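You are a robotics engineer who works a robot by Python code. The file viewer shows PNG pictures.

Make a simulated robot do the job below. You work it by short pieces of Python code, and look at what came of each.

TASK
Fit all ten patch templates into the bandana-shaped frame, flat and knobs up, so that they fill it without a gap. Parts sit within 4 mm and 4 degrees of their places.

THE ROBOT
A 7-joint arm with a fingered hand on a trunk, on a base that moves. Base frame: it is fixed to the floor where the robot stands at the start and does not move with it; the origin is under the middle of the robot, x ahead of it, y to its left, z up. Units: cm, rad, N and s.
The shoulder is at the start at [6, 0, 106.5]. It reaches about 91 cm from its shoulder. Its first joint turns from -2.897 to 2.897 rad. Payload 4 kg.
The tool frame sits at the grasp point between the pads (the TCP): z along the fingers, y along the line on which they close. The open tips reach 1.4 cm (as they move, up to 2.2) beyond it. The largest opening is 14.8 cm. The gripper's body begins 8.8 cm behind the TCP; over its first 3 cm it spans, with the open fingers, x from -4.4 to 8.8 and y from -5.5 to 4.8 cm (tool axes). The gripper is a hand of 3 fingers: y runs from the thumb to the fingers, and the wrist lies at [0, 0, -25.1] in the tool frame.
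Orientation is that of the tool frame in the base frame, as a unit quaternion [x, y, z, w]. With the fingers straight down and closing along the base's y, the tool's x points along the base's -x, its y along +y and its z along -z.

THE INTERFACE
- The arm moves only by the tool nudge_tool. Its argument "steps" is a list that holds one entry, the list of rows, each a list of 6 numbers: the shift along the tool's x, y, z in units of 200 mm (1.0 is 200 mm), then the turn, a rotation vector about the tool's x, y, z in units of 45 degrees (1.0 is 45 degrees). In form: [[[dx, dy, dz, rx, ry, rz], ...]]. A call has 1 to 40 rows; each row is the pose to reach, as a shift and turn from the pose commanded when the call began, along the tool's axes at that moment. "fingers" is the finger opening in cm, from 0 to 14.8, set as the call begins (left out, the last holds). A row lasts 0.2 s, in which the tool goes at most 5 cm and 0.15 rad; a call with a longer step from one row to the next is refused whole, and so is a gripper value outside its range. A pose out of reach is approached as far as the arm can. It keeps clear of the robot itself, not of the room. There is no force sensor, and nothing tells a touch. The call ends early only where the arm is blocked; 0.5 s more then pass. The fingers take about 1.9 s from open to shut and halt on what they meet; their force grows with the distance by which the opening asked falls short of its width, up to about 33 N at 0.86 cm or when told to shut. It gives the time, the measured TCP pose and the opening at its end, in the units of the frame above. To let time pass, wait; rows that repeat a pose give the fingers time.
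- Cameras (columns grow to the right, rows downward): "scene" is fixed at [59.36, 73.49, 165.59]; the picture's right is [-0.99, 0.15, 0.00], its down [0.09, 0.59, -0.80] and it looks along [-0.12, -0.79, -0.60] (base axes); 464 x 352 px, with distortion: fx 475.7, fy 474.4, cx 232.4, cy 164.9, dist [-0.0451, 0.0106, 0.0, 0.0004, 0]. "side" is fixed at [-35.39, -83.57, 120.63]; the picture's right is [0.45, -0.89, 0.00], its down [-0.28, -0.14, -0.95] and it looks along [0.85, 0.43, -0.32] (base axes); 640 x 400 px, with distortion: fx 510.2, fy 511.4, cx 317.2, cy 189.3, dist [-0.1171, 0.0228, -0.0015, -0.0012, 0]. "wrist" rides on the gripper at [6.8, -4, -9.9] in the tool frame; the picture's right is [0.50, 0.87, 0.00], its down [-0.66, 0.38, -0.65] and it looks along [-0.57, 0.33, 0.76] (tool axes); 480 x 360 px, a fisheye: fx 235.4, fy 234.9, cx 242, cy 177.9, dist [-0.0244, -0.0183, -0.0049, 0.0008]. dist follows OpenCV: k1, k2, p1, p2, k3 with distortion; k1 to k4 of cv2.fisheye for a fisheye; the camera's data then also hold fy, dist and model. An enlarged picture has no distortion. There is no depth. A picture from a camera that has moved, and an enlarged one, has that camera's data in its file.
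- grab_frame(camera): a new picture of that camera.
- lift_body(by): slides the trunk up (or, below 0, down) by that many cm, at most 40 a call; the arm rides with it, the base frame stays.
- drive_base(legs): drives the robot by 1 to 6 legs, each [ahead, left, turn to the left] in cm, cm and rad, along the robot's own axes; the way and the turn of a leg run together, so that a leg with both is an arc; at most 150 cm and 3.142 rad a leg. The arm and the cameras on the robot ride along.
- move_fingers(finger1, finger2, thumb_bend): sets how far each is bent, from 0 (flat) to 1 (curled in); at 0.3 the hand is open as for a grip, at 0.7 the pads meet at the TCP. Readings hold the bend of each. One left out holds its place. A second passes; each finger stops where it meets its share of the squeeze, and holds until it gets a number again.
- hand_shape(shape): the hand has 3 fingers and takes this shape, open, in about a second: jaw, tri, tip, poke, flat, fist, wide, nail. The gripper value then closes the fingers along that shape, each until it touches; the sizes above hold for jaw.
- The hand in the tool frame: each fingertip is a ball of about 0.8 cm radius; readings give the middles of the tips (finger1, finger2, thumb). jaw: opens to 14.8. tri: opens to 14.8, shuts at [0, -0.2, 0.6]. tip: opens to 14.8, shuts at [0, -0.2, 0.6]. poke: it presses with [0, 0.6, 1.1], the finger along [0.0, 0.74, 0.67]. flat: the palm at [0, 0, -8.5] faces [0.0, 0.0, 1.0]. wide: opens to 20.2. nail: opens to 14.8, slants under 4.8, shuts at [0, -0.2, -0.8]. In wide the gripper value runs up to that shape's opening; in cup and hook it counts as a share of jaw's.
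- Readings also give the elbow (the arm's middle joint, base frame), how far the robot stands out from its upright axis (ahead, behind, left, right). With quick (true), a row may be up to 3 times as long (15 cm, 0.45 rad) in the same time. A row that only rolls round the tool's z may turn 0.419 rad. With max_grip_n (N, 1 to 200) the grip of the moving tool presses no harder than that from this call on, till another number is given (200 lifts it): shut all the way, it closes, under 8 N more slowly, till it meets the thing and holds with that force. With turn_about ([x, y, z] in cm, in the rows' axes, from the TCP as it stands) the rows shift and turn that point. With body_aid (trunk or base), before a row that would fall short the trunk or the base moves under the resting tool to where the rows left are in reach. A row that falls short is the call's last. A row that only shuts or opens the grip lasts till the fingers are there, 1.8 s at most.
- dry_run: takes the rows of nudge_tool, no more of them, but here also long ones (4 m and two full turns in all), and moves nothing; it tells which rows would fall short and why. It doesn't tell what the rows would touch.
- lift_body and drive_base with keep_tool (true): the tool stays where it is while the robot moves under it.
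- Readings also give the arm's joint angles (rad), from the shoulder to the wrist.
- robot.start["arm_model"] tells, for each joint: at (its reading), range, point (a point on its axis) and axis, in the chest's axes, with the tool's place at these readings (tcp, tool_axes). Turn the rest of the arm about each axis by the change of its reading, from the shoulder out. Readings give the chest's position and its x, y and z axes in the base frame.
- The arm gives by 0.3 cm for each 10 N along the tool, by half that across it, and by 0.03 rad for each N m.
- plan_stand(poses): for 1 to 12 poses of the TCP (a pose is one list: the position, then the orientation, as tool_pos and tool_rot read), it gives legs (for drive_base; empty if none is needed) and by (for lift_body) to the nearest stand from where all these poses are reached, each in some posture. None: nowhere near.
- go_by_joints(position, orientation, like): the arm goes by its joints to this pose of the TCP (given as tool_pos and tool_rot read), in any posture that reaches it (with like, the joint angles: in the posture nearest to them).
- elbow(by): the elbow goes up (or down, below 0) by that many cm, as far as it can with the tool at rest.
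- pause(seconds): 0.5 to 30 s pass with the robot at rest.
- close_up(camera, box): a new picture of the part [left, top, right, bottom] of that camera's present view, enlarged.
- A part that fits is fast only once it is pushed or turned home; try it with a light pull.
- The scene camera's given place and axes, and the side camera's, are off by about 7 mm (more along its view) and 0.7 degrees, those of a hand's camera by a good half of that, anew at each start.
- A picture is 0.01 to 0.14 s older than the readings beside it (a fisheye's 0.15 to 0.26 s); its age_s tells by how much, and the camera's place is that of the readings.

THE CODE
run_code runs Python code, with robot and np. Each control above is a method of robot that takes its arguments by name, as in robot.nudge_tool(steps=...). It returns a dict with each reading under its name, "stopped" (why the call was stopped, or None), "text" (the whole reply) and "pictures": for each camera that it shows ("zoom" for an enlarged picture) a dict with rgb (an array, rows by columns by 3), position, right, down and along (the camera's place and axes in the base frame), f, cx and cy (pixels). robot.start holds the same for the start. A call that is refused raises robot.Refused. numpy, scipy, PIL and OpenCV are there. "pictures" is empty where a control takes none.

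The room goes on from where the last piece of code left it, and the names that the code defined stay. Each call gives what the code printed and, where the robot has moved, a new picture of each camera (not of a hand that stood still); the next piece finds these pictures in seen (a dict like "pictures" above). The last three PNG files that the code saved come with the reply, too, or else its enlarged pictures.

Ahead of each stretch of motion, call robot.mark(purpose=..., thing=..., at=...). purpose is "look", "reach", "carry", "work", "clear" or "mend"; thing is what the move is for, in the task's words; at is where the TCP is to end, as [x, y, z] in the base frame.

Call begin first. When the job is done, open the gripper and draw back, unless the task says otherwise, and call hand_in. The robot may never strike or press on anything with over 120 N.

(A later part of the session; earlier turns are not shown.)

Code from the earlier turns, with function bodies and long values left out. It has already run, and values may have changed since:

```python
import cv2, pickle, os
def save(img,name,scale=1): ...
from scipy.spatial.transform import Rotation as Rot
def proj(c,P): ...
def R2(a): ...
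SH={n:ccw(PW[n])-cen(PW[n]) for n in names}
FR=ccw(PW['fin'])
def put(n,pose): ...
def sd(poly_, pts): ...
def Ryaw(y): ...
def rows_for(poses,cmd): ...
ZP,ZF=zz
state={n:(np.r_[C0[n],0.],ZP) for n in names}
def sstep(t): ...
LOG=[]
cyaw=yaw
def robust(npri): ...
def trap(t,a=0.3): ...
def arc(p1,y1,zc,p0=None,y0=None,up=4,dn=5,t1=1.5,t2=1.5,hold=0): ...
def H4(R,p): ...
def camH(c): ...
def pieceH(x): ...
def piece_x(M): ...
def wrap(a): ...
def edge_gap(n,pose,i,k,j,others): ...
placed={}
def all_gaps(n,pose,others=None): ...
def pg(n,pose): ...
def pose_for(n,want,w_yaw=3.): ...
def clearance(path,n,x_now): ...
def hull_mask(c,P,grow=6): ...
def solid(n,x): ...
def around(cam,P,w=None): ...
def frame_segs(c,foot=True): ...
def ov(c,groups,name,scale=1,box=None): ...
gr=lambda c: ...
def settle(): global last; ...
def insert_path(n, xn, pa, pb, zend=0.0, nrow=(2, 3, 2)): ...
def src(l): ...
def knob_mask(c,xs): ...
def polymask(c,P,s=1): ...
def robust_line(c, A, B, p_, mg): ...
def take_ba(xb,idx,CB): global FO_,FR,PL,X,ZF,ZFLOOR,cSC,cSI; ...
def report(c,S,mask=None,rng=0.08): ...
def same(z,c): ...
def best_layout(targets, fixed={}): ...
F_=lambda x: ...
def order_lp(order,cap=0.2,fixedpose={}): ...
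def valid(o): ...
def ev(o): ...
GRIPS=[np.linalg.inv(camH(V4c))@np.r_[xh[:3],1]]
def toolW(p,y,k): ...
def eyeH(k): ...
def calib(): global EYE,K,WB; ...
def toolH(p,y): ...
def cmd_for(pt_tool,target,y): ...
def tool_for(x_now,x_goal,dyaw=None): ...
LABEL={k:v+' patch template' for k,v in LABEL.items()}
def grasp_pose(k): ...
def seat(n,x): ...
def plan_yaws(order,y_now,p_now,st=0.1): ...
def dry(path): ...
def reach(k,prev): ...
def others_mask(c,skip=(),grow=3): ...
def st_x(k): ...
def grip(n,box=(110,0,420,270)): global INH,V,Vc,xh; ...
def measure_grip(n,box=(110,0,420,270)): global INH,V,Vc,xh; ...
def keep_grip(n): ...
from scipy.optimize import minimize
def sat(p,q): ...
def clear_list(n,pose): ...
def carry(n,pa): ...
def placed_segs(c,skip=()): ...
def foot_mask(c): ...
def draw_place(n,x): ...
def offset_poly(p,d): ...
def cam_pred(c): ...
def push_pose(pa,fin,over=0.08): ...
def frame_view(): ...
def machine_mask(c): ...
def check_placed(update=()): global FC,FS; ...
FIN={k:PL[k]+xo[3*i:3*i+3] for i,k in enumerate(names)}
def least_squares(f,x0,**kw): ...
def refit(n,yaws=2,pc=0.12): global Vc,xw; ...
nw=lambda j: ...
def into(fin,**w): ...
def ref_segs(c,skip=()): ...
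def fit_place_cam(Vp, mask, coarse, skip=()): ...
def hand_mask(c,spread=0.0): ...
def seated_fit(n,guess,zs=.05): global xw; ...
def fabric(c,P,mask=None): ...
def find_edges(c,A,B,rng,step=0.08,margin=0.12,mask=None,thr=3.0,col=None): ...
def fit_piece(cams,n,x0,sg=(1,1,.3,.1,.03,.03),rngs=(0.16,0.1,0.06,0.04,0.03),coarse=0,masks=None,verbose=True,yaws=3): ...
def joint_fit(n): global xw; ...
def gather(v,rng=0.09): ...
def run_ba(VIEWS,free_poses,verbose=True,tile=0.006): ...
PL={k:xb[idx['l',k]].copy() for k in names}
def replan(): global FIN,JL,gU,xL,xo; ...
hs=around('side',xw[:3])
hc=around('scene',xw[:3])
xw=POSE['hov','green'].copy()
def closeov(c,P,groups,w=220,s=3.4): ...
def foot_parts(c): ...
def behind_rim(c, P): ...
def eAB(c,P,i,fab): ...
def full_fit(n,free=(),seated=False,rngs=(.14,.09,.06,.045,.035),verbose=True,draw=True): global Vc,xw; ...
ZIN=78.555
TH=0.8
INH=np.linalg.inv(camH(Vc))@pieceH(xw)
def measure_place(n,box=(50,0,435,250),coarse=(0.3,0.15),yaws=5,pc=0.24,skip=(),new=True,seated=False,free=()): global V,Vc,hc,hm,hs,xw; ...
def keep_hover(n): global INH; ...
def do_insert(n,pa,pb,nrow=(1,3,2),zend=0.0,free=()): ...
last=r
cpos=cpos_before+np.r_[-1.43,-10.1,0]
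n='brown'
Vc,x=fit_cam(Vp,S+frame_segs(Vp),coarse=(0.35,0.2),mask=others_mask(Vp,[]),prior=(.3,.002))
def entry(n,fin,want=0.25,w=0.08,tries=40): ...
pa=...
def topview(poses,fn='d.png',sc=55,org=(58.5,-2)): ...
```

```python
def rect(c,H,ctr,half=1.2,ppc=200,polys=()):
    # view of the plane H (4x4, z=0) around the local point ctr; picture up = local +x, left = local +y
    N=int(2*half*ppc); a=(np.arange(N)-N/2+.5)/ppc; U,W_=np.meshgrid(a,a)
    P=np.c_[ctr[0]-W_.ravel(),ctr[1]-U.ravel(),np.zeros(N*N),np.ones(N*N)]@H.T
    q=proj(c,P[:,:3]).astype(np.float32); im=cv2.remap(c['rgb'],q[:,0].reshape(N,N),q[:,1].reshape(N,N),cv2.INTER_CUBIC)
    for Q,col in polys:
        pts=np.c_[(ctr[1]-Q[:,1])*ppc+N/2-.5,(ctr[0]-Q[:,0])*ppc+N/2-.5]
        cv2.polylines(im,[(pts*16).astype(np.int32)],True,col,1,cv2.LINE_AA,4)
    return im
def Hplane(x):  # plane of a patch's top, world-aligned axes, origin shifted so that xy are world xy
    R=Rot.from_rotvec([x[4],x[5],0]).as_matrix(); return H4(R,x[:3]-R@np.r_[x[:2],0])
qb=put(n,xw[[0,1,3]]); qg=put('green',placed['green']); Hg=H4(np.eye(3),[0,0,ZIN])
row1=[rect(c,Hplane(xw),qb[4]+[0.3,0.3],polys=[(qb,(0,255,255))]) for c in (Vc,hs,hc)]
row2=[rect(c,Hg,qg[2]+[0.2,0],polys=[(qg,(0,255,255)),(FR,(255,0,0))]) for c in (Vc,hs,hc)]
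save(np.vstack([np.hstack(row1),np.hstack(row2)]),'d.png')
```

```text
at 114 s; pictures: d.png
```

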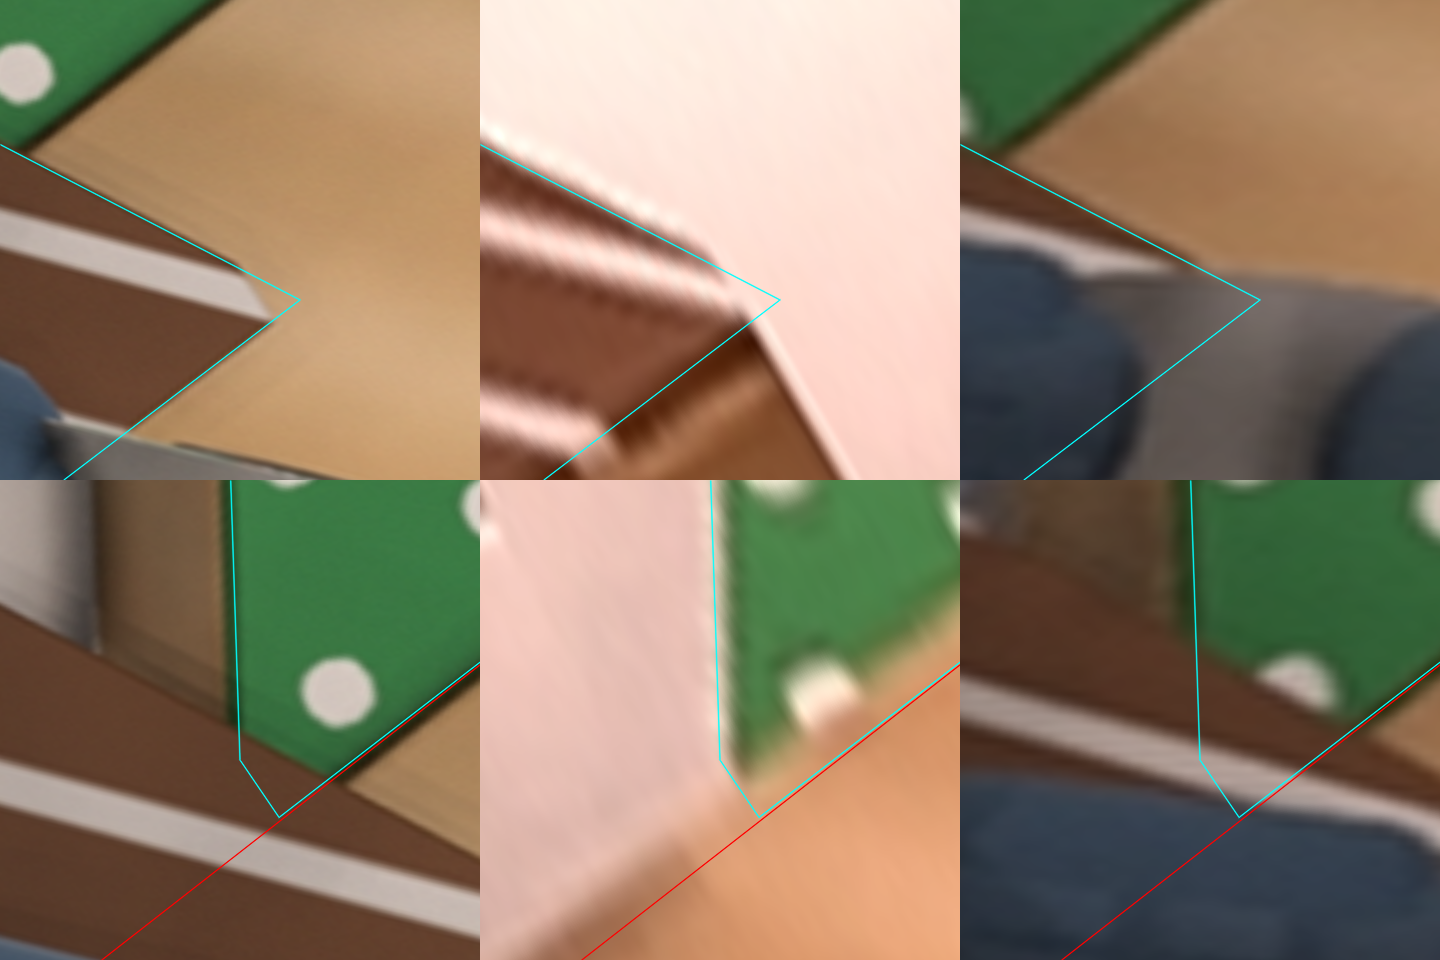

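```python
INH=np.linalg.inv(camH(Vc))@pieceH(xw)
# true brown outline with the cut tip
ctr=qb[4]+[0.3,0.3]; px=lambda a,b: np.array([ctr[0]-(b-239.5)/200,ctr[1]-(a-239.5)/200])
cut=np.array([px(273,320),px(242,269)]); loc=(cut-xw[:2])@R2(xw[3])
SHX={'brown':np.r_[SH['brown'][:4],loc]}
def put2(n,pose): return SHX.get(n,SH[n])@R2(pose[2]).T+pose[:2]
def clear_list(n,pose):
    q=put2(n,pose); e=np.roll(FR,-1,0)-FR; nr=np.c_[e[:,1],-e[:,0]]/np.linalg.norm(e,axis=1)[:,None]
    return np.r_[-((q[:,None]-FR[None])*nr[None]).sum(2).max(0),[sat(q,put2(k,p)) for k,p in placed.items() if k!=n]]
print('at FIN',(10*clear_list(n,FIN[n])).round(2),'nominal brown-green',10*sat(put2(n,PL[n]),put('green',PL['green'])))
ctilt=np.zeros(2)
Rt=lambda tv: Rot.from_rotvec([tv[0],tv[1],0]).as_matrix()
def toolH(p,y,tv=None):
    M=toolW(p,y,K); M[:3,:3]=Rt(ctilt if tv is None else tv)@M[:3,:3]; return M
def rows6(path):
    path=[(e[0],e[1],e[2] if len(e)>2 else np.zeros(2)) for e in path]
    rows=rows_for([(p,Rt(t)@Ryaw(y)) for p,y,t in path],(cpos,Rt(ctilt)@Ryaw(cyaw)))
    if not ctilt.any() and not any(np.any(t) for p,y,t in path):
        for r_,(p,y,t) in zip(rows,path): r_[3:]=[0.,0.,float(-(y-cyaw)/(np.pi/4))]
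    else: assert max(abs(y-cyaw) for p,y,t in path)<3.0
    return path,rows
def go(path,**kw):
    global cpos,cyaw,ctilt,last
    path,rows=rows6(path)
    r=robot.nudge_tool(steps=[rows],**kw)
    cpos=np.array(path[-1][0],float); cyaw=path[-1][1]; ctilt=np.array(path[-1][2],float); last=r; LOG.append((cpos.copy(),cyaw,r))
    Rm=Rot.from_quat(r['tool_rot']).as_matrix()
    print('t',r['t'],'rows',len(rows),'pos',r['tool_pos'],'err',(np.array(r['tool_pos'])-cpos).round(2),'rot err deg',np.degrees(Rot.from_matrix(Rm@(Rt(ctilt)@Ryaw(cyaw)).T).as_rotvec()).round(2),'w',r['width'],'q',r['joint angles'],'trunk',r['trunk travel left (down, up)'],'STOPPED '+str(r['stopped']) if r['stopped'] else '')
    return r
def dry(path):
    t=robot.dry_run(steps=[rows6(path)[1]])['text'].split('\nfingertips')[0]; print('dry:',t); return t.startswith('every row')
def tool6(x_now,x_goal):
    M=pieceH(x_goal)@np.linalg.inv(pieceH(x_now))@toolH(cpos,cyaw)
    z=piece_x(H4(M[:3,:3]@Ryaw(0).T,M[:3,3])); y=cyaw+wrap(z[3]-K[3]-cyaw); p=M[:3,3].copy()
    for _ in range(4): p=p+M[:3,3]-toolW(p,y,K)[:3,3]
    return p,y,z[4:]
def x_bottom(pose,zb,tv):
    # patch pose from the place of its underside's centre
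    return np.r_[np.r_[pose[:2],zb]+Rt(tv)@[0,0,TH],pose[2],tv]
def clear3(n,x):
    # least clearance of the lower outline to walls and seated patches (sideways or upward, whichever is larger)
    q=SHX.get(n,SH[n]); pts=np.concatenate([q[i]+np.linspace(0,1,40)[:,None]*(q[(i+1)%len(q)]-q[i]) for i in range(len(q))])
    P=(np.c_[pts,np.full(len(pts),-TH),np.ones(len(pts))]@pieceH(x).T)[:,:3]; o={}
    for j in range(len(FR)):
        e=FR[(j+1)%len(FR)]-FR[j]; nr=np.array([e[1],-e[0]])/np.linalg.norm(e); o['w%d'%j]=np.maximum(-(P[:,:2]-FR[j])@nr,P[:,2]-ZF).min()
    for k,p in placed.items():
        if k!=n: o[k]=np.maximum(sd(put2(k,p),P[:,:2]),P[:,2]-ZIN).min()
    return {k:round(10*float(v),2) for k,v in o.items() if v<0.8},round(float(P[:,2].min()),2),round(float(P[:,2].max()),2)
qF=put(n,FIN[n]); uu=(qF[0]-qF[1])/np.linalg.norm(qF[0]-qF[1]); vv=np.array([-uu[1],uu[0]]); print(uu,vv)
th=np.radians(4.0); tvB=-th*uu; dR=(qF[0]-FIN[n][:2])@vv
def xB(u,v,z0,tv=tvB): return x_bottom(FIN[n]+np.r_[0.1*(u*uu+v*vv),0],z0+dR*np.linalg.norm(tv),tv)
keys=[xB(5.0,-2.5,79.05),xB(6,-2.5,78.25),xB(7.5,1.2,78.25),xB(-0.5,1.1,78.25)]
print(xw.round(3),clear3(n,xw))
for x in keys: print(x.round(3),clear3(n,x),tool6(xw,x))
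print(tool6(xw,xw),cpos,cyaw)
```

```text
at FIN [ 8.2300e+01  1.9890e+01 -3.0000e-02  0.0000e+00  2.6000e-01  3.4300e+01
  1.3346e+02  1.0179e+02  5.8600e+01  9.7100e+01  1.0102e+02  7.7000e-01
 -2.1000e-01] nominal brown-green 1.143576750200765
[ 0.81430514 -0.58043703] [0.58043703 0.81430514]
[ 6.3319e+01 -1.8996e+01  8.0312e+01 -2.5420e+00  1.8000e-02 -1.9000e-02] ({'w3': 7.71, 'w4': 7.71}, 79.4, 79.61)
[ 6.3972e+01 -1.9507e+01  8.0074e+01 -2.5310e+00 -5.7000e-02  4.1000e-02] ({'w2': 5.34, 'w3': 5.68, 'red': 4.95}, 79.05, 79.62) (array([ 64.08183189, -19.03589853,  81.13791221]), np.float64(-2.372081569736997), array([-0.07460204,  0.05906939]))
[ 6.4053e+01 -1.9565e+01  7.9274e+01 -2.5310e+00 -5.7000e-02  4.1000e-02] ({'w2': 6.31, 'w3': 1.76, 'w4': 1.33, 'green': 2.08, 'red': 2.41}, 78.25, 78.82) (array([ 64.16339586, -19.09399756,  80.33807728]), np.float64(-2.372081569736997), array([-0.07460204,  0.05906939]))
[ 6.4390e+01 -1.9351e+01  7.9274e+01 -2.5310e+00 -5.7000e-02  4.1000e-02] ({'w2': 7.14, 'w3': 5.6, 'w4': 3.67, 'green': 2.22, 'red': -1.28}, 78.25, 78.82) (array([ 64.50070825, -18.87935942,  80.33874415]), np.float64(-2.372081569736997), array([-0.07460204,  0.05906939]))
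[ 6.3733e+01 -1.8895e+01  7.9274e+01 -2.5310e+00 -5.7000e-02  4.1000e-02] ({'w2': -0.72, 'w3': 0.58, 'w4': 1.51, 'green': 2.51, 'red': -1.21}, 78.25, 78.82) (array([ 63.84238657, -18.42272353,  80.33741224]), np.float64(-2.372081569736997), array([-0.07460204,  0.05906939]))
(array([ 63.3456135 , -18.62898237,  81.3837565 ]), np.float64(-2.382860132243632), array([-2.88889492e-34,  1.73529497e-18])) [ 63.3456135  -18.62898237  81.3837565 ] -2.3828601322436316
at 114 s; pictures: none, as the robot has not moved
```

```python
def blend(a,b,n_):
    return [tuple(np.asarray(p)+sstep(k/n_)*(np.asarray(q)-np.asarray(p)) if i!=1 else float(p+sstep(k/n_)*(q-p)) for i,(p,q) in enumerate(zip(a,b))) for k in range(1,n_+1)]
th=np.radians(4.3); tvB=-th*uu
def xB(u,v,z0,tv=None):
    tv=tvB if tv is None else tv
    return x_bottom(FIN[n]+np.r_[0.1*(u*uu+v*vv),0],z0+dR*np.linalg.norm(tv),tv)
A=tool6(xw,xB(6,-2.5,78.95)); path=blend((cpos,cyaw,ctilt),A,4); assert dry(path)
robot.mark(purpose='carry',thing=LABEL[n],at=tool6(xw,np.r_[FIN[n][:2],ZIN,FIN[n][2],0,0])[0].round(1).tolist())
go(path); settle()
measure_place(n,coarse=(0.25,0.12))
def uv(x): 
    b=(pieceH(x)@[0,0,-TH,1])[:2]-FIN[n][:2]; return np.round([10*b@uu,10*b@vv,np.degrees(wrap(x[3]-FIN[n][2])),-np.degrees(x[4:]@uu),np.degrees(x[4:]@vv)],2)
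print('u v yaw tilt cross',uv(xw),clear3(n,xw))
```

```text
dry: every row is in reach
t 114.6 rows 4 pos [64.06, -18.99, 81.17] err [-0.11  0.09  0.12] rot err deg [ 0.11 -0.03 -0.11] w 1.2 q [-0.585, 0.949, -0.456, 1.655, 0.471, 0.733, 0.719] trunk [-56.0, 3.0] 
t 115.1 pos [64.07, -18.97, 81.17] err [-0.1   0.11  0.12] w 1.2 [[1.07, 0.62, 0.45], [-1.18, 0.54, 0.63], [-0.03, -1.28, 0.47]]
cam corr [-0.036 -0.215  0.136] [-0.   -0.11 -0.03] n 984 med mm 0.069 inl 0.88
cam [-0.126  0.116  0.072] [ 0.02 -0.11 -0.02] | brown [ 64.093 -19.747  79.901] yaw -145.42 tilt [-4.28  2.51]
   w F:11:0.22 bro0:53:-0.10 bro1:20:0.08 bro2:19:-0.02 bro3:4:0.02 bro4:36:0.07
   s bro0:10:-0.13 bro1:13:0.02 bro2:41:-0.24 bro3:12:0.09 bro4:33:-0.08 mar3:11:0.21 ora2:11:-0.18 tea4:23:-0.47 gre1:59:-0.19 red2:13:0.43
   c bro0:38:0.01 bro1:16:0.04 bro2:16:-0.17 bro4:19:0.00 blu3:19:0.64 gre1:6:-0.30
  gaps mm brown {'red': [3.74, 2.84], 'w2': [7.96, 7.78], 'w3': [2.35, 1.78], 'w4': [-0.86, -1.01]}
  slip in grip [-0.11  0.11  0.05] 0.06
u v yaw tilt cross [ 7.44 -3.88 -0.38  4.94 -0.44] ({'w2': 7.97, 'w3': 3.63, 'w4': 7.28, 'red': 3.66}, 78.79, 79.57)
at 115 s; pictures: scene, wrist, side, a.png, b.png
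```

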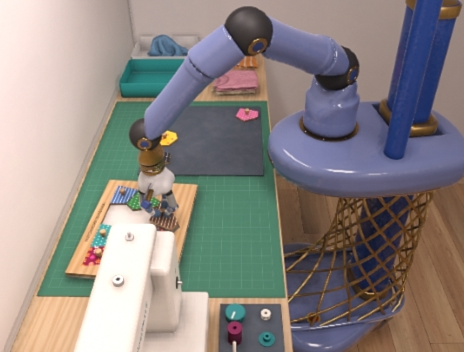

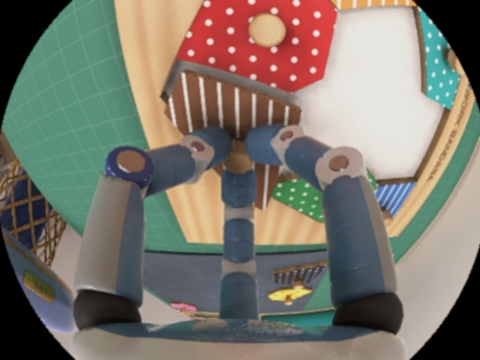

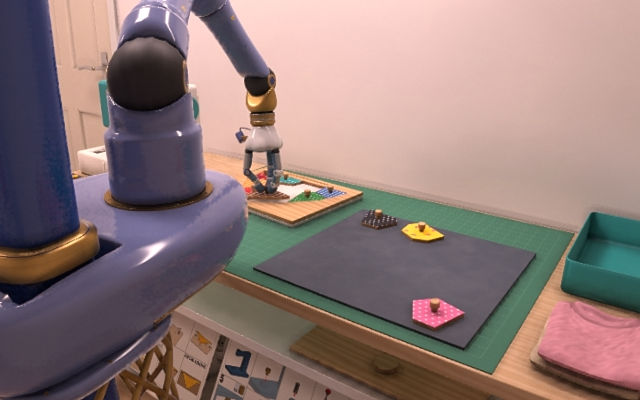

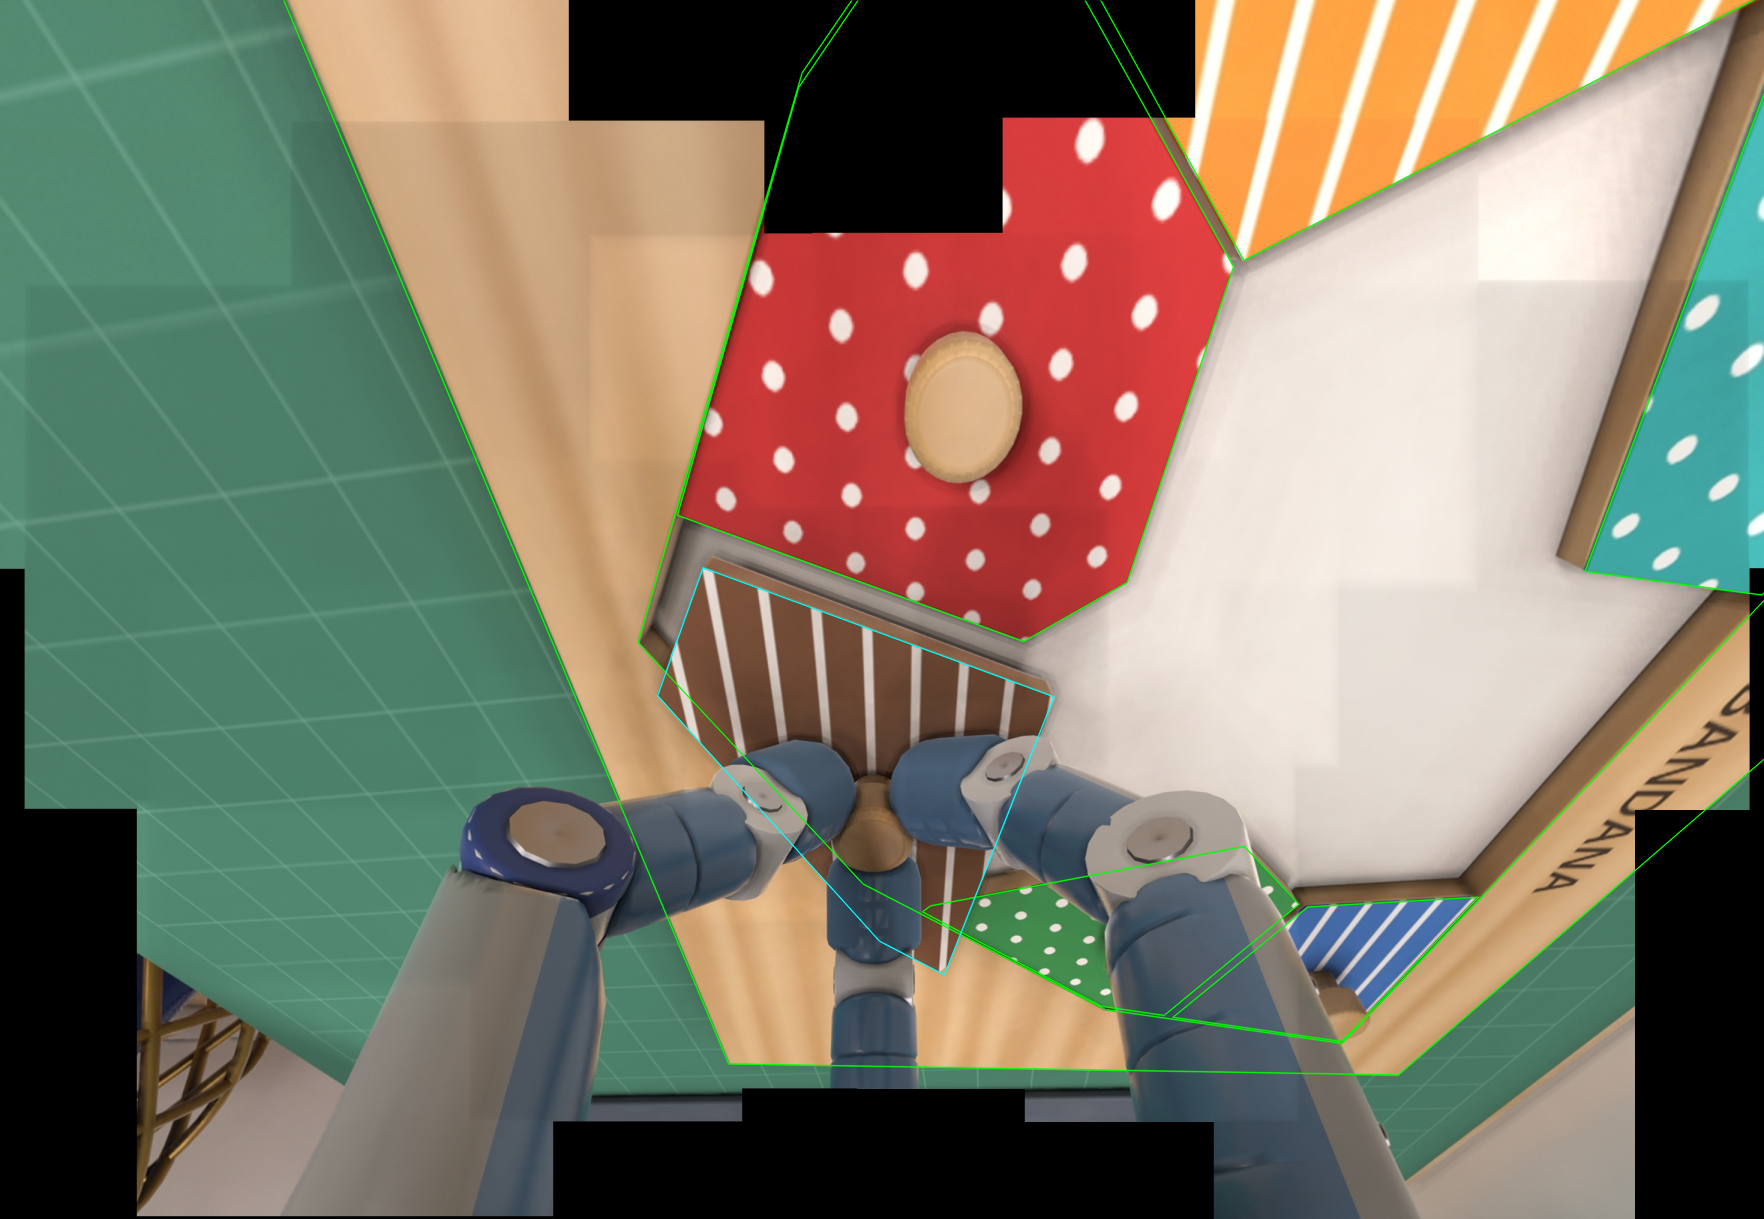

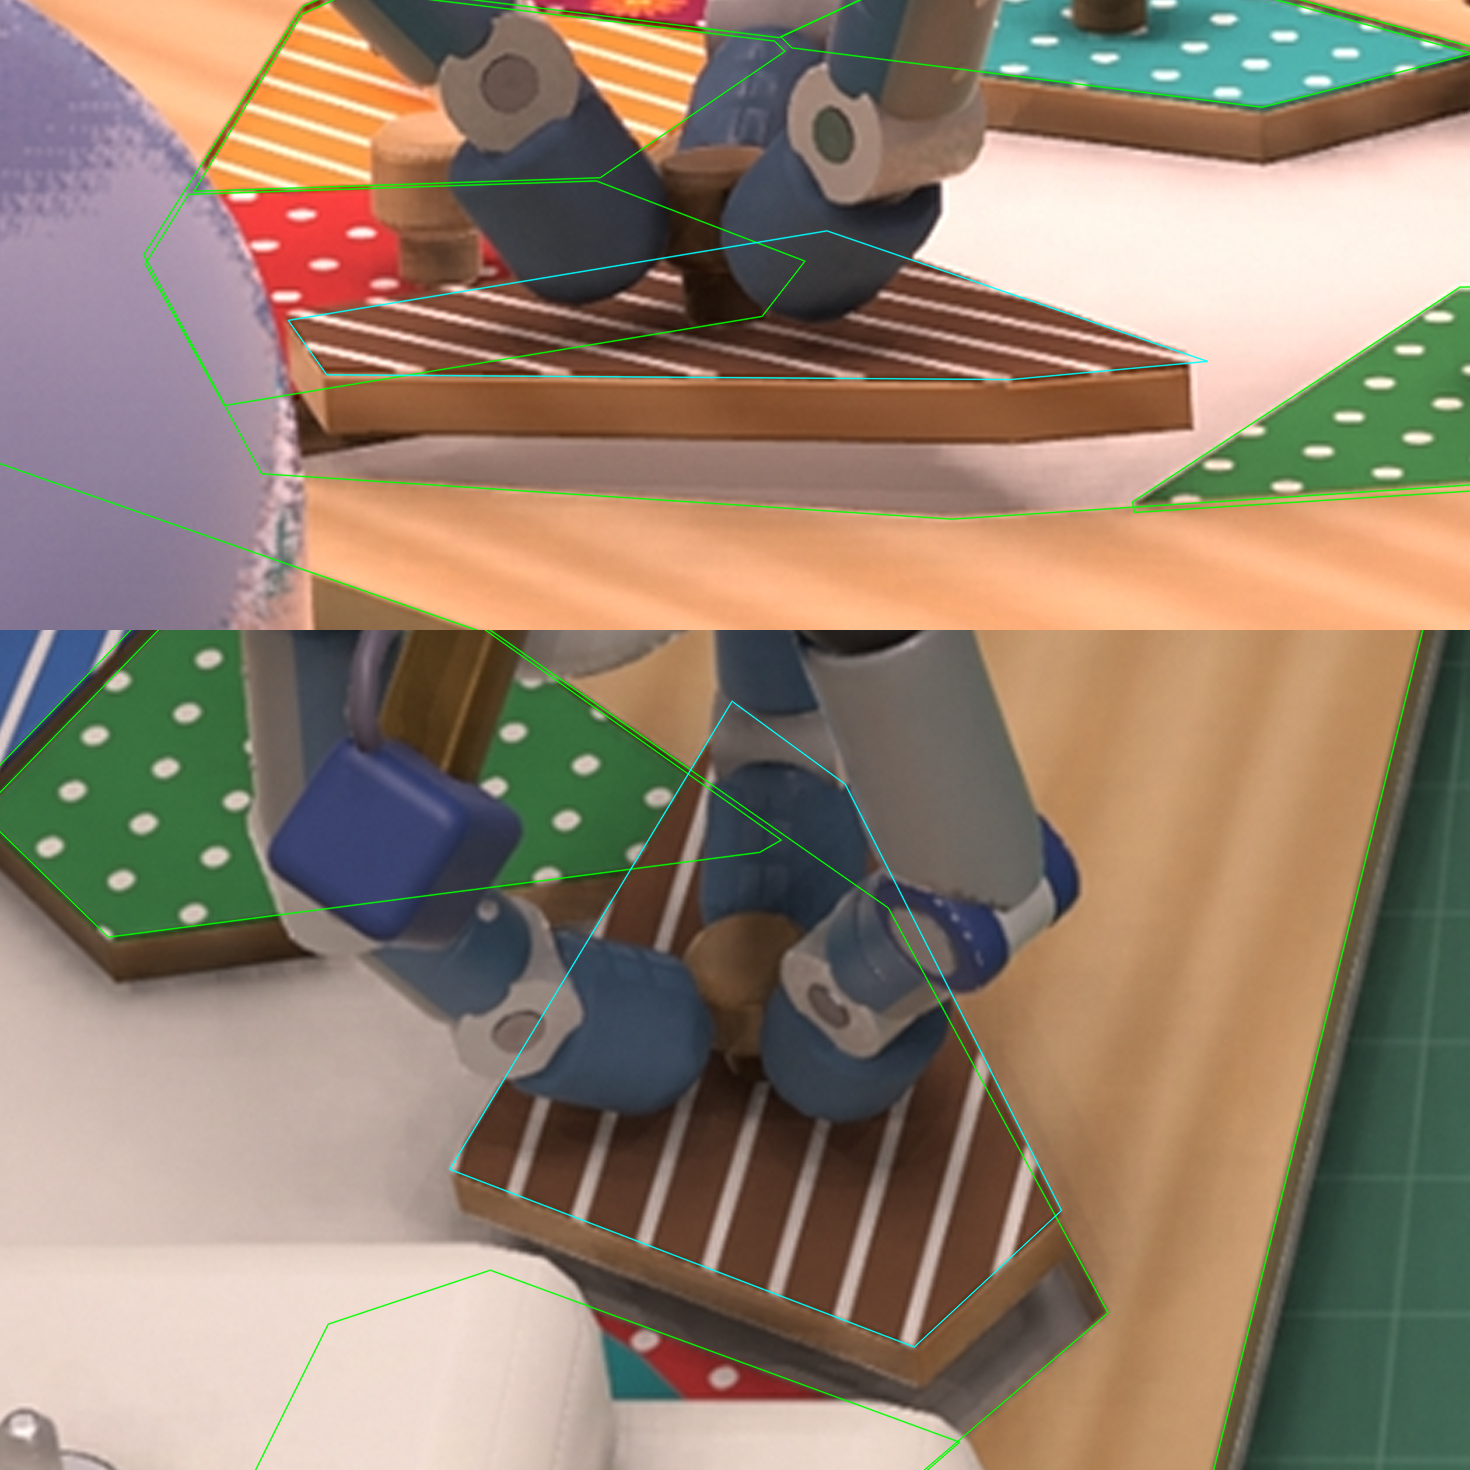

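```python
INH=np.linalg.inv(camH(Vc))@pieceH(xw)
now=(cpos,cyaw,ctilt); B=tool6(xw,xB(7.3,-2.6,78.25)); C=tool6(xw,xB(8.3,1.4,78.25)); Dd=tool6(xw,xB(-0.8,1.2,78.25))
path=blend(now,B,2)+blend(B,C,2)+blend(C,Dd,3); assert dry(path)
old={k:v.copy() for k,v in placed.items()}
robot.mark(purpose='work',thing=LABEL[n],at=Dd[0].round(1).tolist())
go(path); settle()
placed['red']=placed['red']+[0.11,0.05,0]; state['red']=(placed['red'],ZIN)
measure_place(n,coarse=(0.25,0.12),free=('red','orange'),skip=('red','orange'))
print('u v yaw tilt cross',uv(xw),clear3(n,xw))
for k in placed: print(k,(10*(placed[k]-old[k])[:2]).round(2),np.degrees(placed[k][2]-old[k][2]).round(2))
pg('red',placed['red'])
```

```text
dry: every row is in reach
t 116.9 rows 7 pos [63.74, -18.31, 80.64] err [-0.05 -0.09  0.19] rot err deg [ 0.21 -0.03  0.13] w 1.19 q [-0.583, 0.955, -0.435, 1.656, 0.482, 0.719, 0.712] trunk [-56.0, 3.0] 
t 117.4 pos [63.74, -18.3, 80.64] err [-0.05 -0.08  0.19] w 1.2 [[1.14, 0.73, 0.6], [-1.16, 0.66, 0.58], [0.01, -1.19, 0.44]]
cam corr [ 0.024 -0.065  0.201] [ 0.12  0.06 -0.  ] n 927 med mm 0.066 inl 0.84
cam [-0.122 -0.047  0.048] [ 0.17 -0.14  0.19] | brown [ 63.845 -18.913  79.304] yaw -144.85 tilt [-3.66  2.45]
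   w F:56:0.21 bro0:52:0.01 bro1:21:0.05 bro2:15:-0.07 bro3:5:0.08 bro4:37:0.11
   s bro0:7:-0.01 bro2:43:-0.15 bro3:12:0.13 bro4:29:-0.12 tea3:29:0.21 tea4:23:-0.38 gre0:9:-0.15 gre1:58:-0.26
   c bro0:12:0.17 bro1:11:0.01 bro2:15:0.13 bro4:16:0.12 gre1:13:-0.23
    orange moved mm [0.58 0.42] -0.39
    red moved mm [0.4  0.48] -0.29
  gaps mm brown {'red': [-0.4, -0.27], 'w2': [0.03, 0.11], 'w3': [1.92, 2.16], 'w4': [2.6, 2.67]}
  slip in grip [-0.01 -0.1   0.02] 0.14
u v yaw tilt cross [ 0.54  1.54  0.2   4.4  -0.14] ({'w2': 0.17, 'w3': 1.43, 'w4': 2.15, 'green': 3.16, 'red': 0.31}, 78.25, 78.9)
maroon [ 0.   -0.05] -0.01
orange [0.58 0.42] -0.39
teal [-0.06 -0.01] -0.01
blue [0.03 0.1 ] 0.0
green [-0.04 -0.09] -0.01
red [1.5  0.98] -0.29
  gaps mm red {'orange': [0.13, 0.12], 'w1': [0.07, 0.1], 'w2': [0.38, 0.46]}
at 117 s; pictures: scene, wrist, side, a.png, b.png
```

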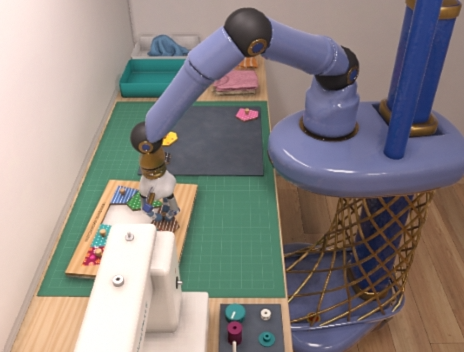

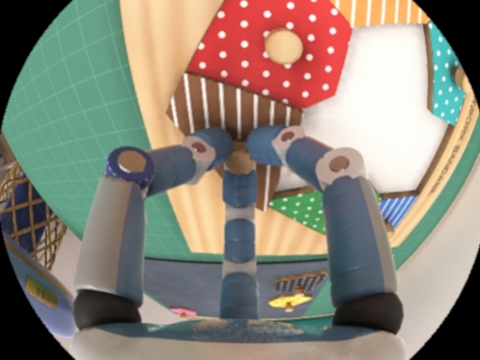

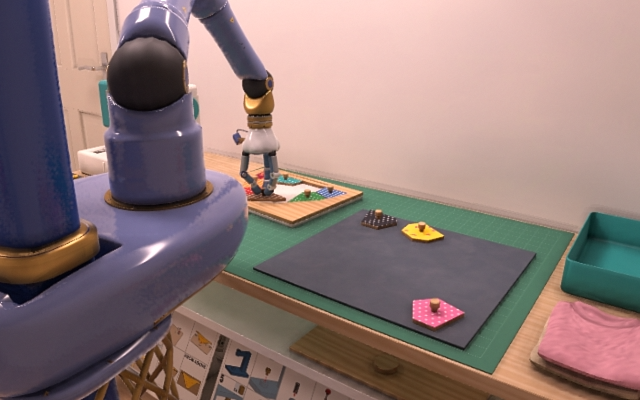

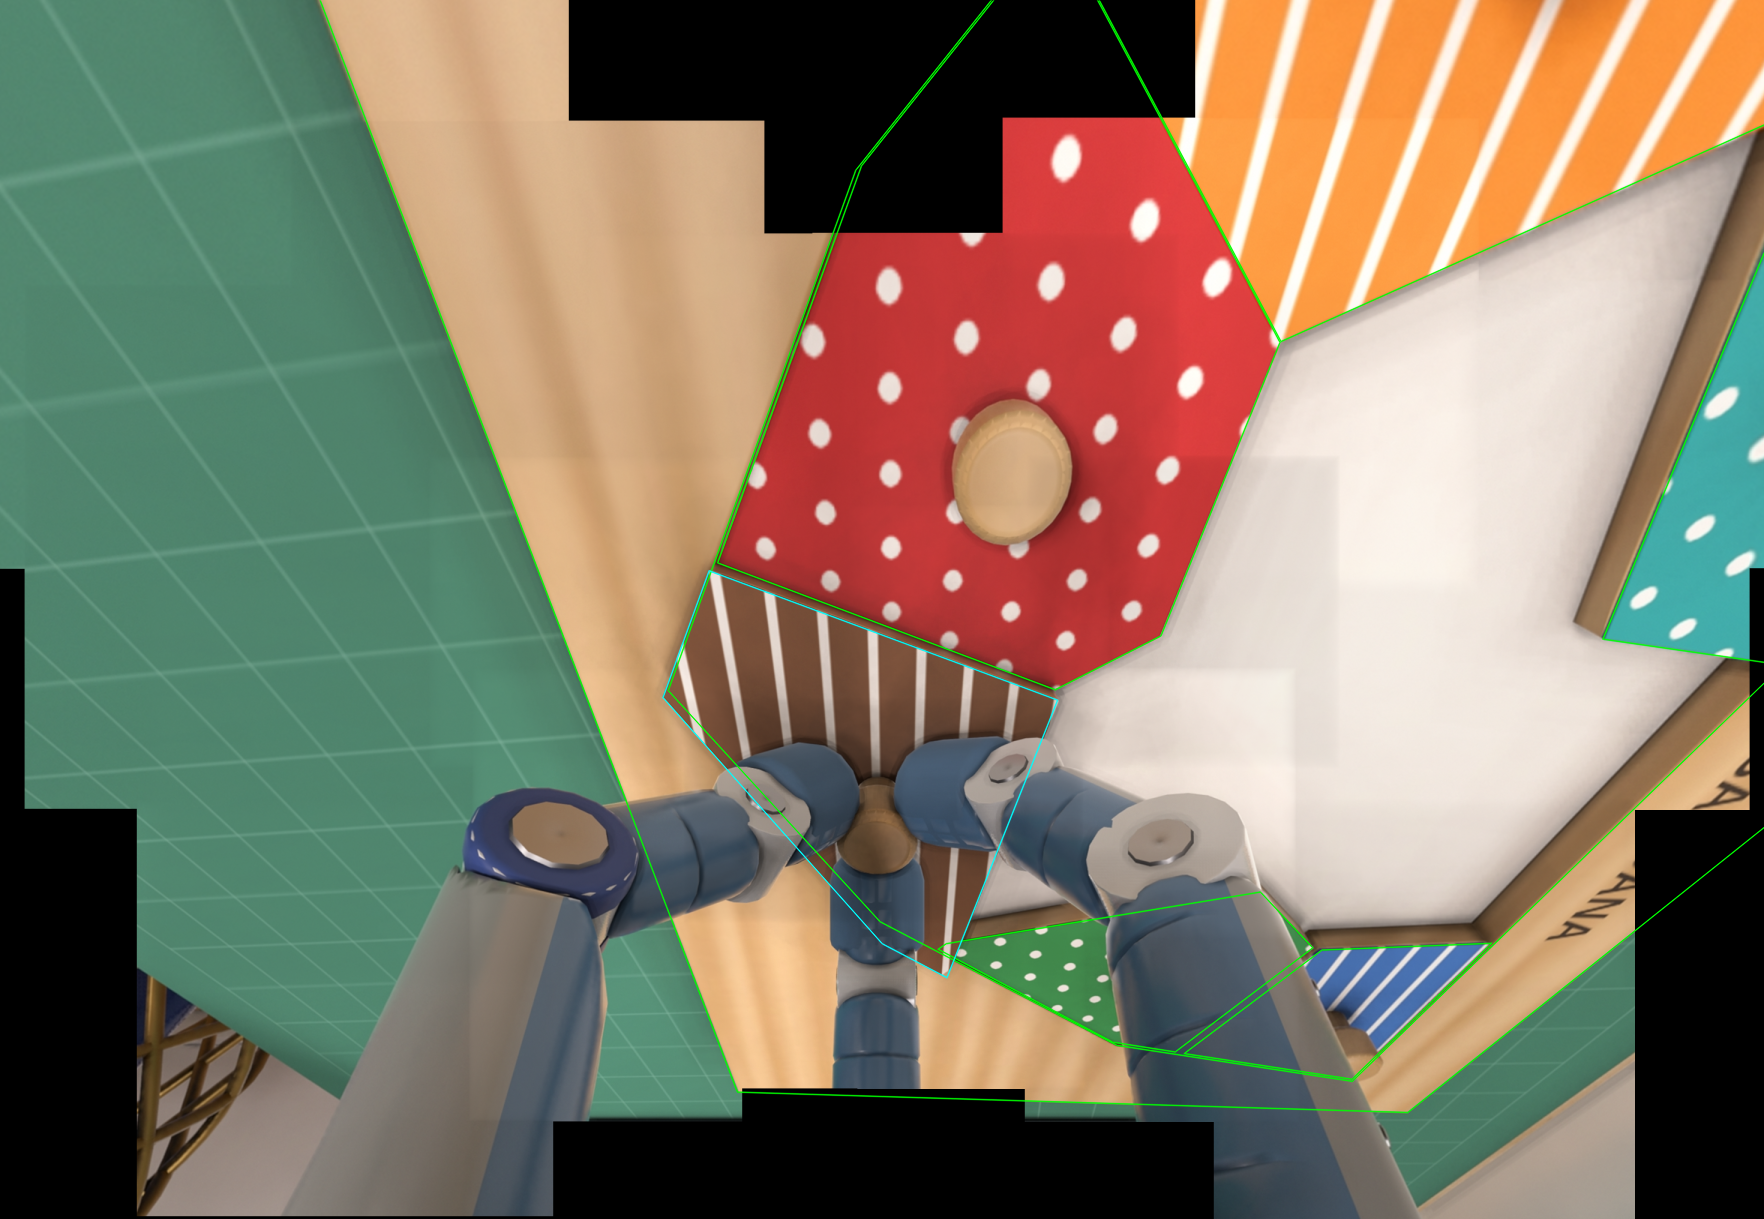

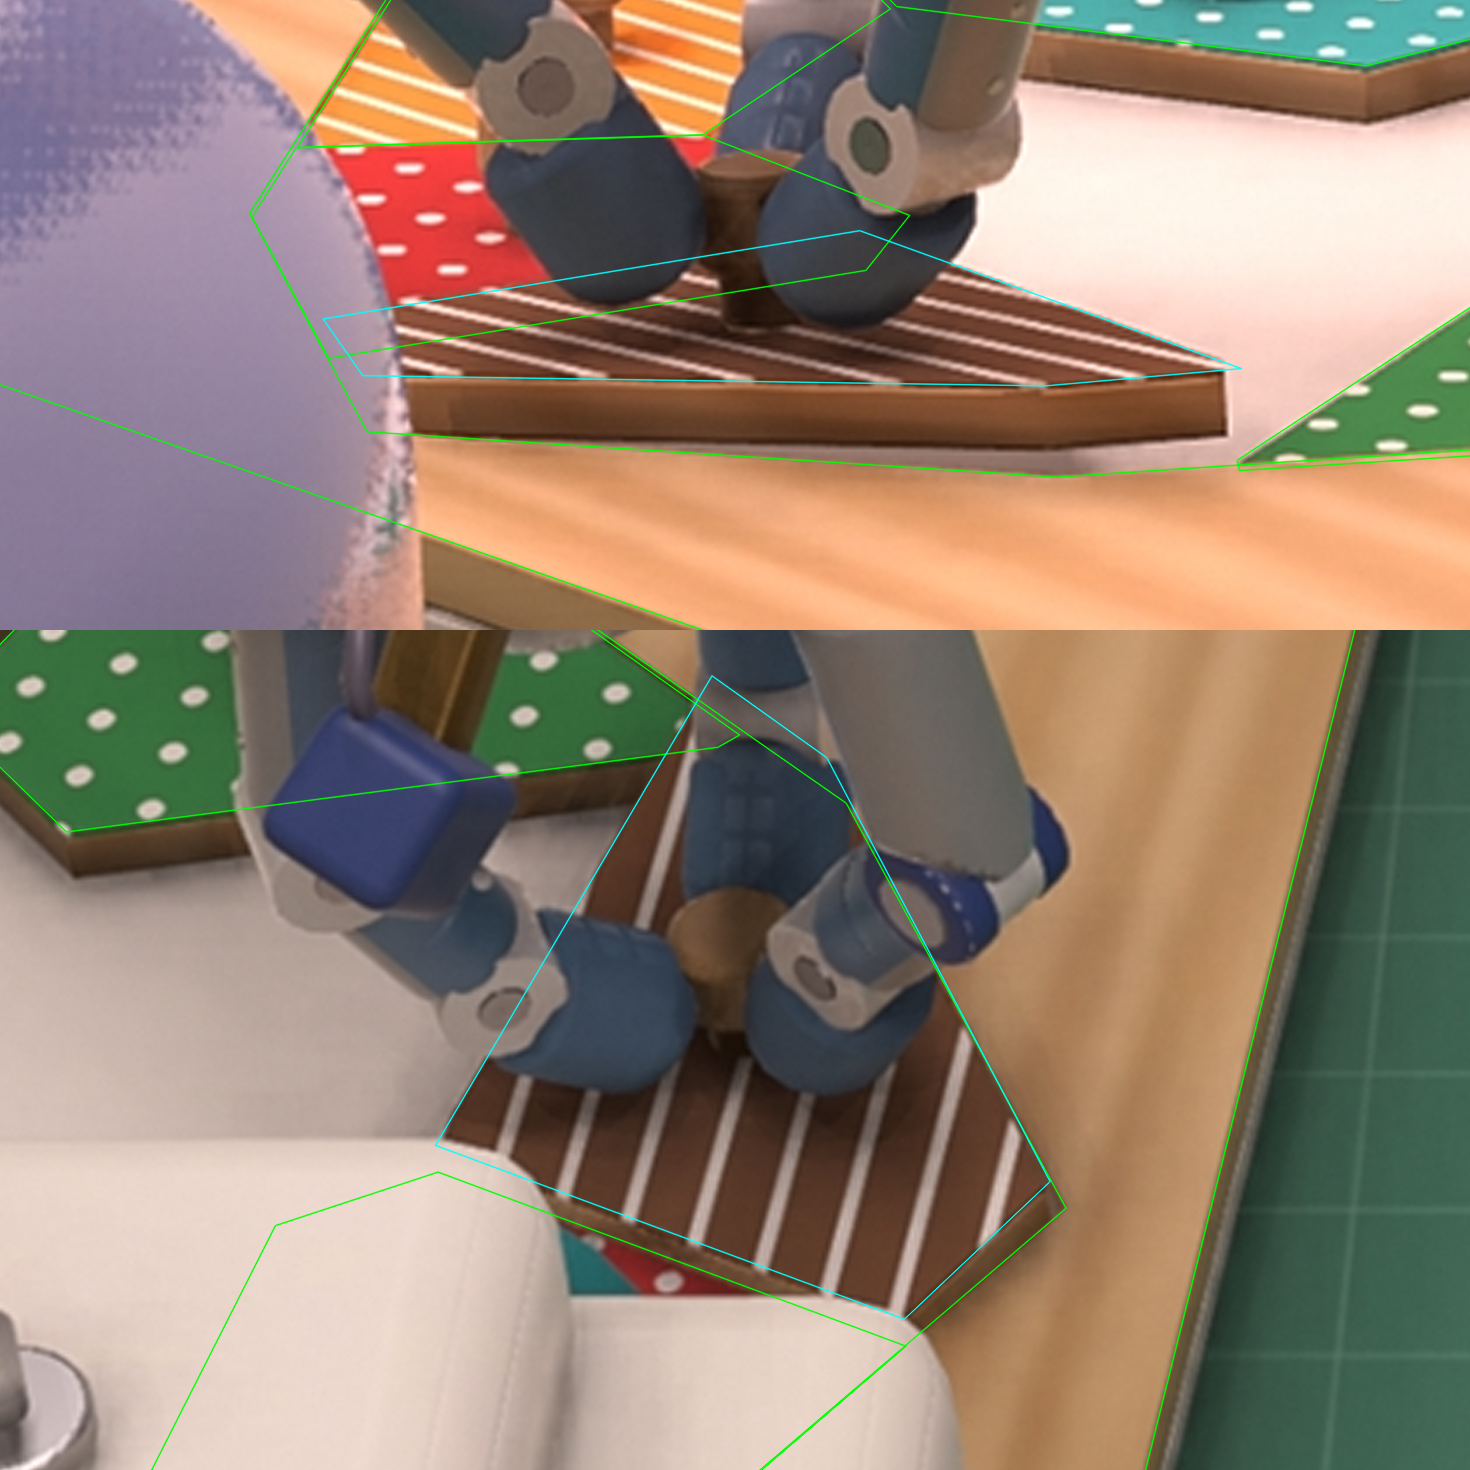

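```python
INH=np.linalg.inv(camH(Vc))@pieceH(xw)
def xC(u,v,z0,tv,dy=0.):
    x=xB(u,v,z0,tv); x[3]+=np.radians(dy); return x
b=(pieceH(xw)@[0,0,-TH,1])[:2]; print('now, sideways',(10*clear_list(n,np.r_[b,xw[3]])).round(1))
x1=xC(0.45,1.2,77.82,np.radians(4.0)*-uu,-0.1); x2=xC(0.4,1.0,77.80,np.zeros(2),-0.1); x3=xC(0.1,-0.5,77.755,np.zeros(2),0.0)
for x in (x1,x2,x3): print(clear3(n,x),tool6(xw,x))
now=(cpos,cyaw,ctilt); E1,E2,E3=[tool6(xw,x) for x in (x1,x2,x3)]
path=blend(now,E1,2)+blend(E1,E2,3)+blend(E2,E3,2); assert dry(path)
robot.mark(purpose='work',thing=LABEL[n],at=E3[0].round(1).tolist())
go(path); settle()
measure_place(n,coarse=(0.25,0.12),seated=True,free=('red','green'),skip=('red',))
print('u v yaw tilt cross',uv(xw),clear3(n,xw))
```

```text
now, sideways [ 81.4  19.5   0.2   1.4   2.   35.9 132.5  99.9  57.6  95.7 100.2   0.7
   0.2]
({'w2': 0.2, 'w3': 1.24, 'w4': 1.57, 'green': 0.85, 'red': 0.55}, 77.82, 78.4) (array([ 63.76006194, -18.26051597,  79.98750817]), np.float64(-2.3705003029035283), array([-0.05814954,  0.05969581]))
({'w2': 0.18, 'w3': 0.96, 'w4': 1.25, 'green': 0.77, 'red': 0.67}, 77.8, 77.8) (array([ 63.65264437, -18.40268691,  79.7555146 ]), np.float64(-2.369981878002859), array([-0.00131497,  0.01916317]))
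({'w2': 0.15, 'w3': -0.33, 'w4': -0.19, 'green': 0.47, 'red': 2.24}, 77.75, 77.75) (array([ 63.54081965, -18.50751512,  79.71029469]), np.float64(-2.3682365487508648), array([-0.00134841,  0.01916084]))
dry: every row is in reach
t 119.1 rows 7 pos [63.61, -18.5, 80.01] err [0.07 0.01 0.3 ] rot err deg [0.07 0.14 0.25] w 1.22 q [-0.518, 0.922, -0.37, 1.73, 0.534, 0.614, 0.625] trunk [-56.0, 3.0] 
t 119.6 pos [63.61, -18.5, 80.01] err [0.07 0.01 0.3 ] w 1.22 [[1.14, 0.73, 0.6], [-1.16, 0.66, 0.58], [0.01, -1.19, 0.44]]
cam corr [ 0.11  -0.247  0.193] [ 0.11 -0.1   0.07] n 678 med mm 0.061 inl 0.84
cam [-0.061  0.018 -0.001] [-0.01 -0.01  0.08] | brown [ 63.813 -19.212  78.587] yaw -145.35 tilt [0.22 0.12]
   w F:29:-0.27 F:79:-0.17 bro0:53:0.03 bro1:22:0.23 bro2:17:0.04 bro3:4:0.07 bro4:38:0.09 gre5:5:0.17
   s bro4:19:-0.45 ora3:4:-0.28 tea3:28:0.17 tea4:25:-0.40 gre5:8:-0.20
   c bro0:8:-0.33 bro1:8:-0.10 bro2:12:-0.03
  gaps mm brown {'red': [2.18, 1.84], 'w2': [2.15, 2.0], 'w3': [1.13, 0.65], 'w4': [0.26, 0.13]}
  slip in grip [-0.05  0.04  0.05] -0.18
u v yaw tilt cross [ 1.96 -0.44 -0.31 -0.11  0.23] ({'w2': 1.96, 'w3': 0.65, 'w4': 0.13, 'green': -0.84, 'red': 1.83}, 77.76, 77.81)
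at 120 s; pictures: scene, wrist, side, a.png, b.png
```

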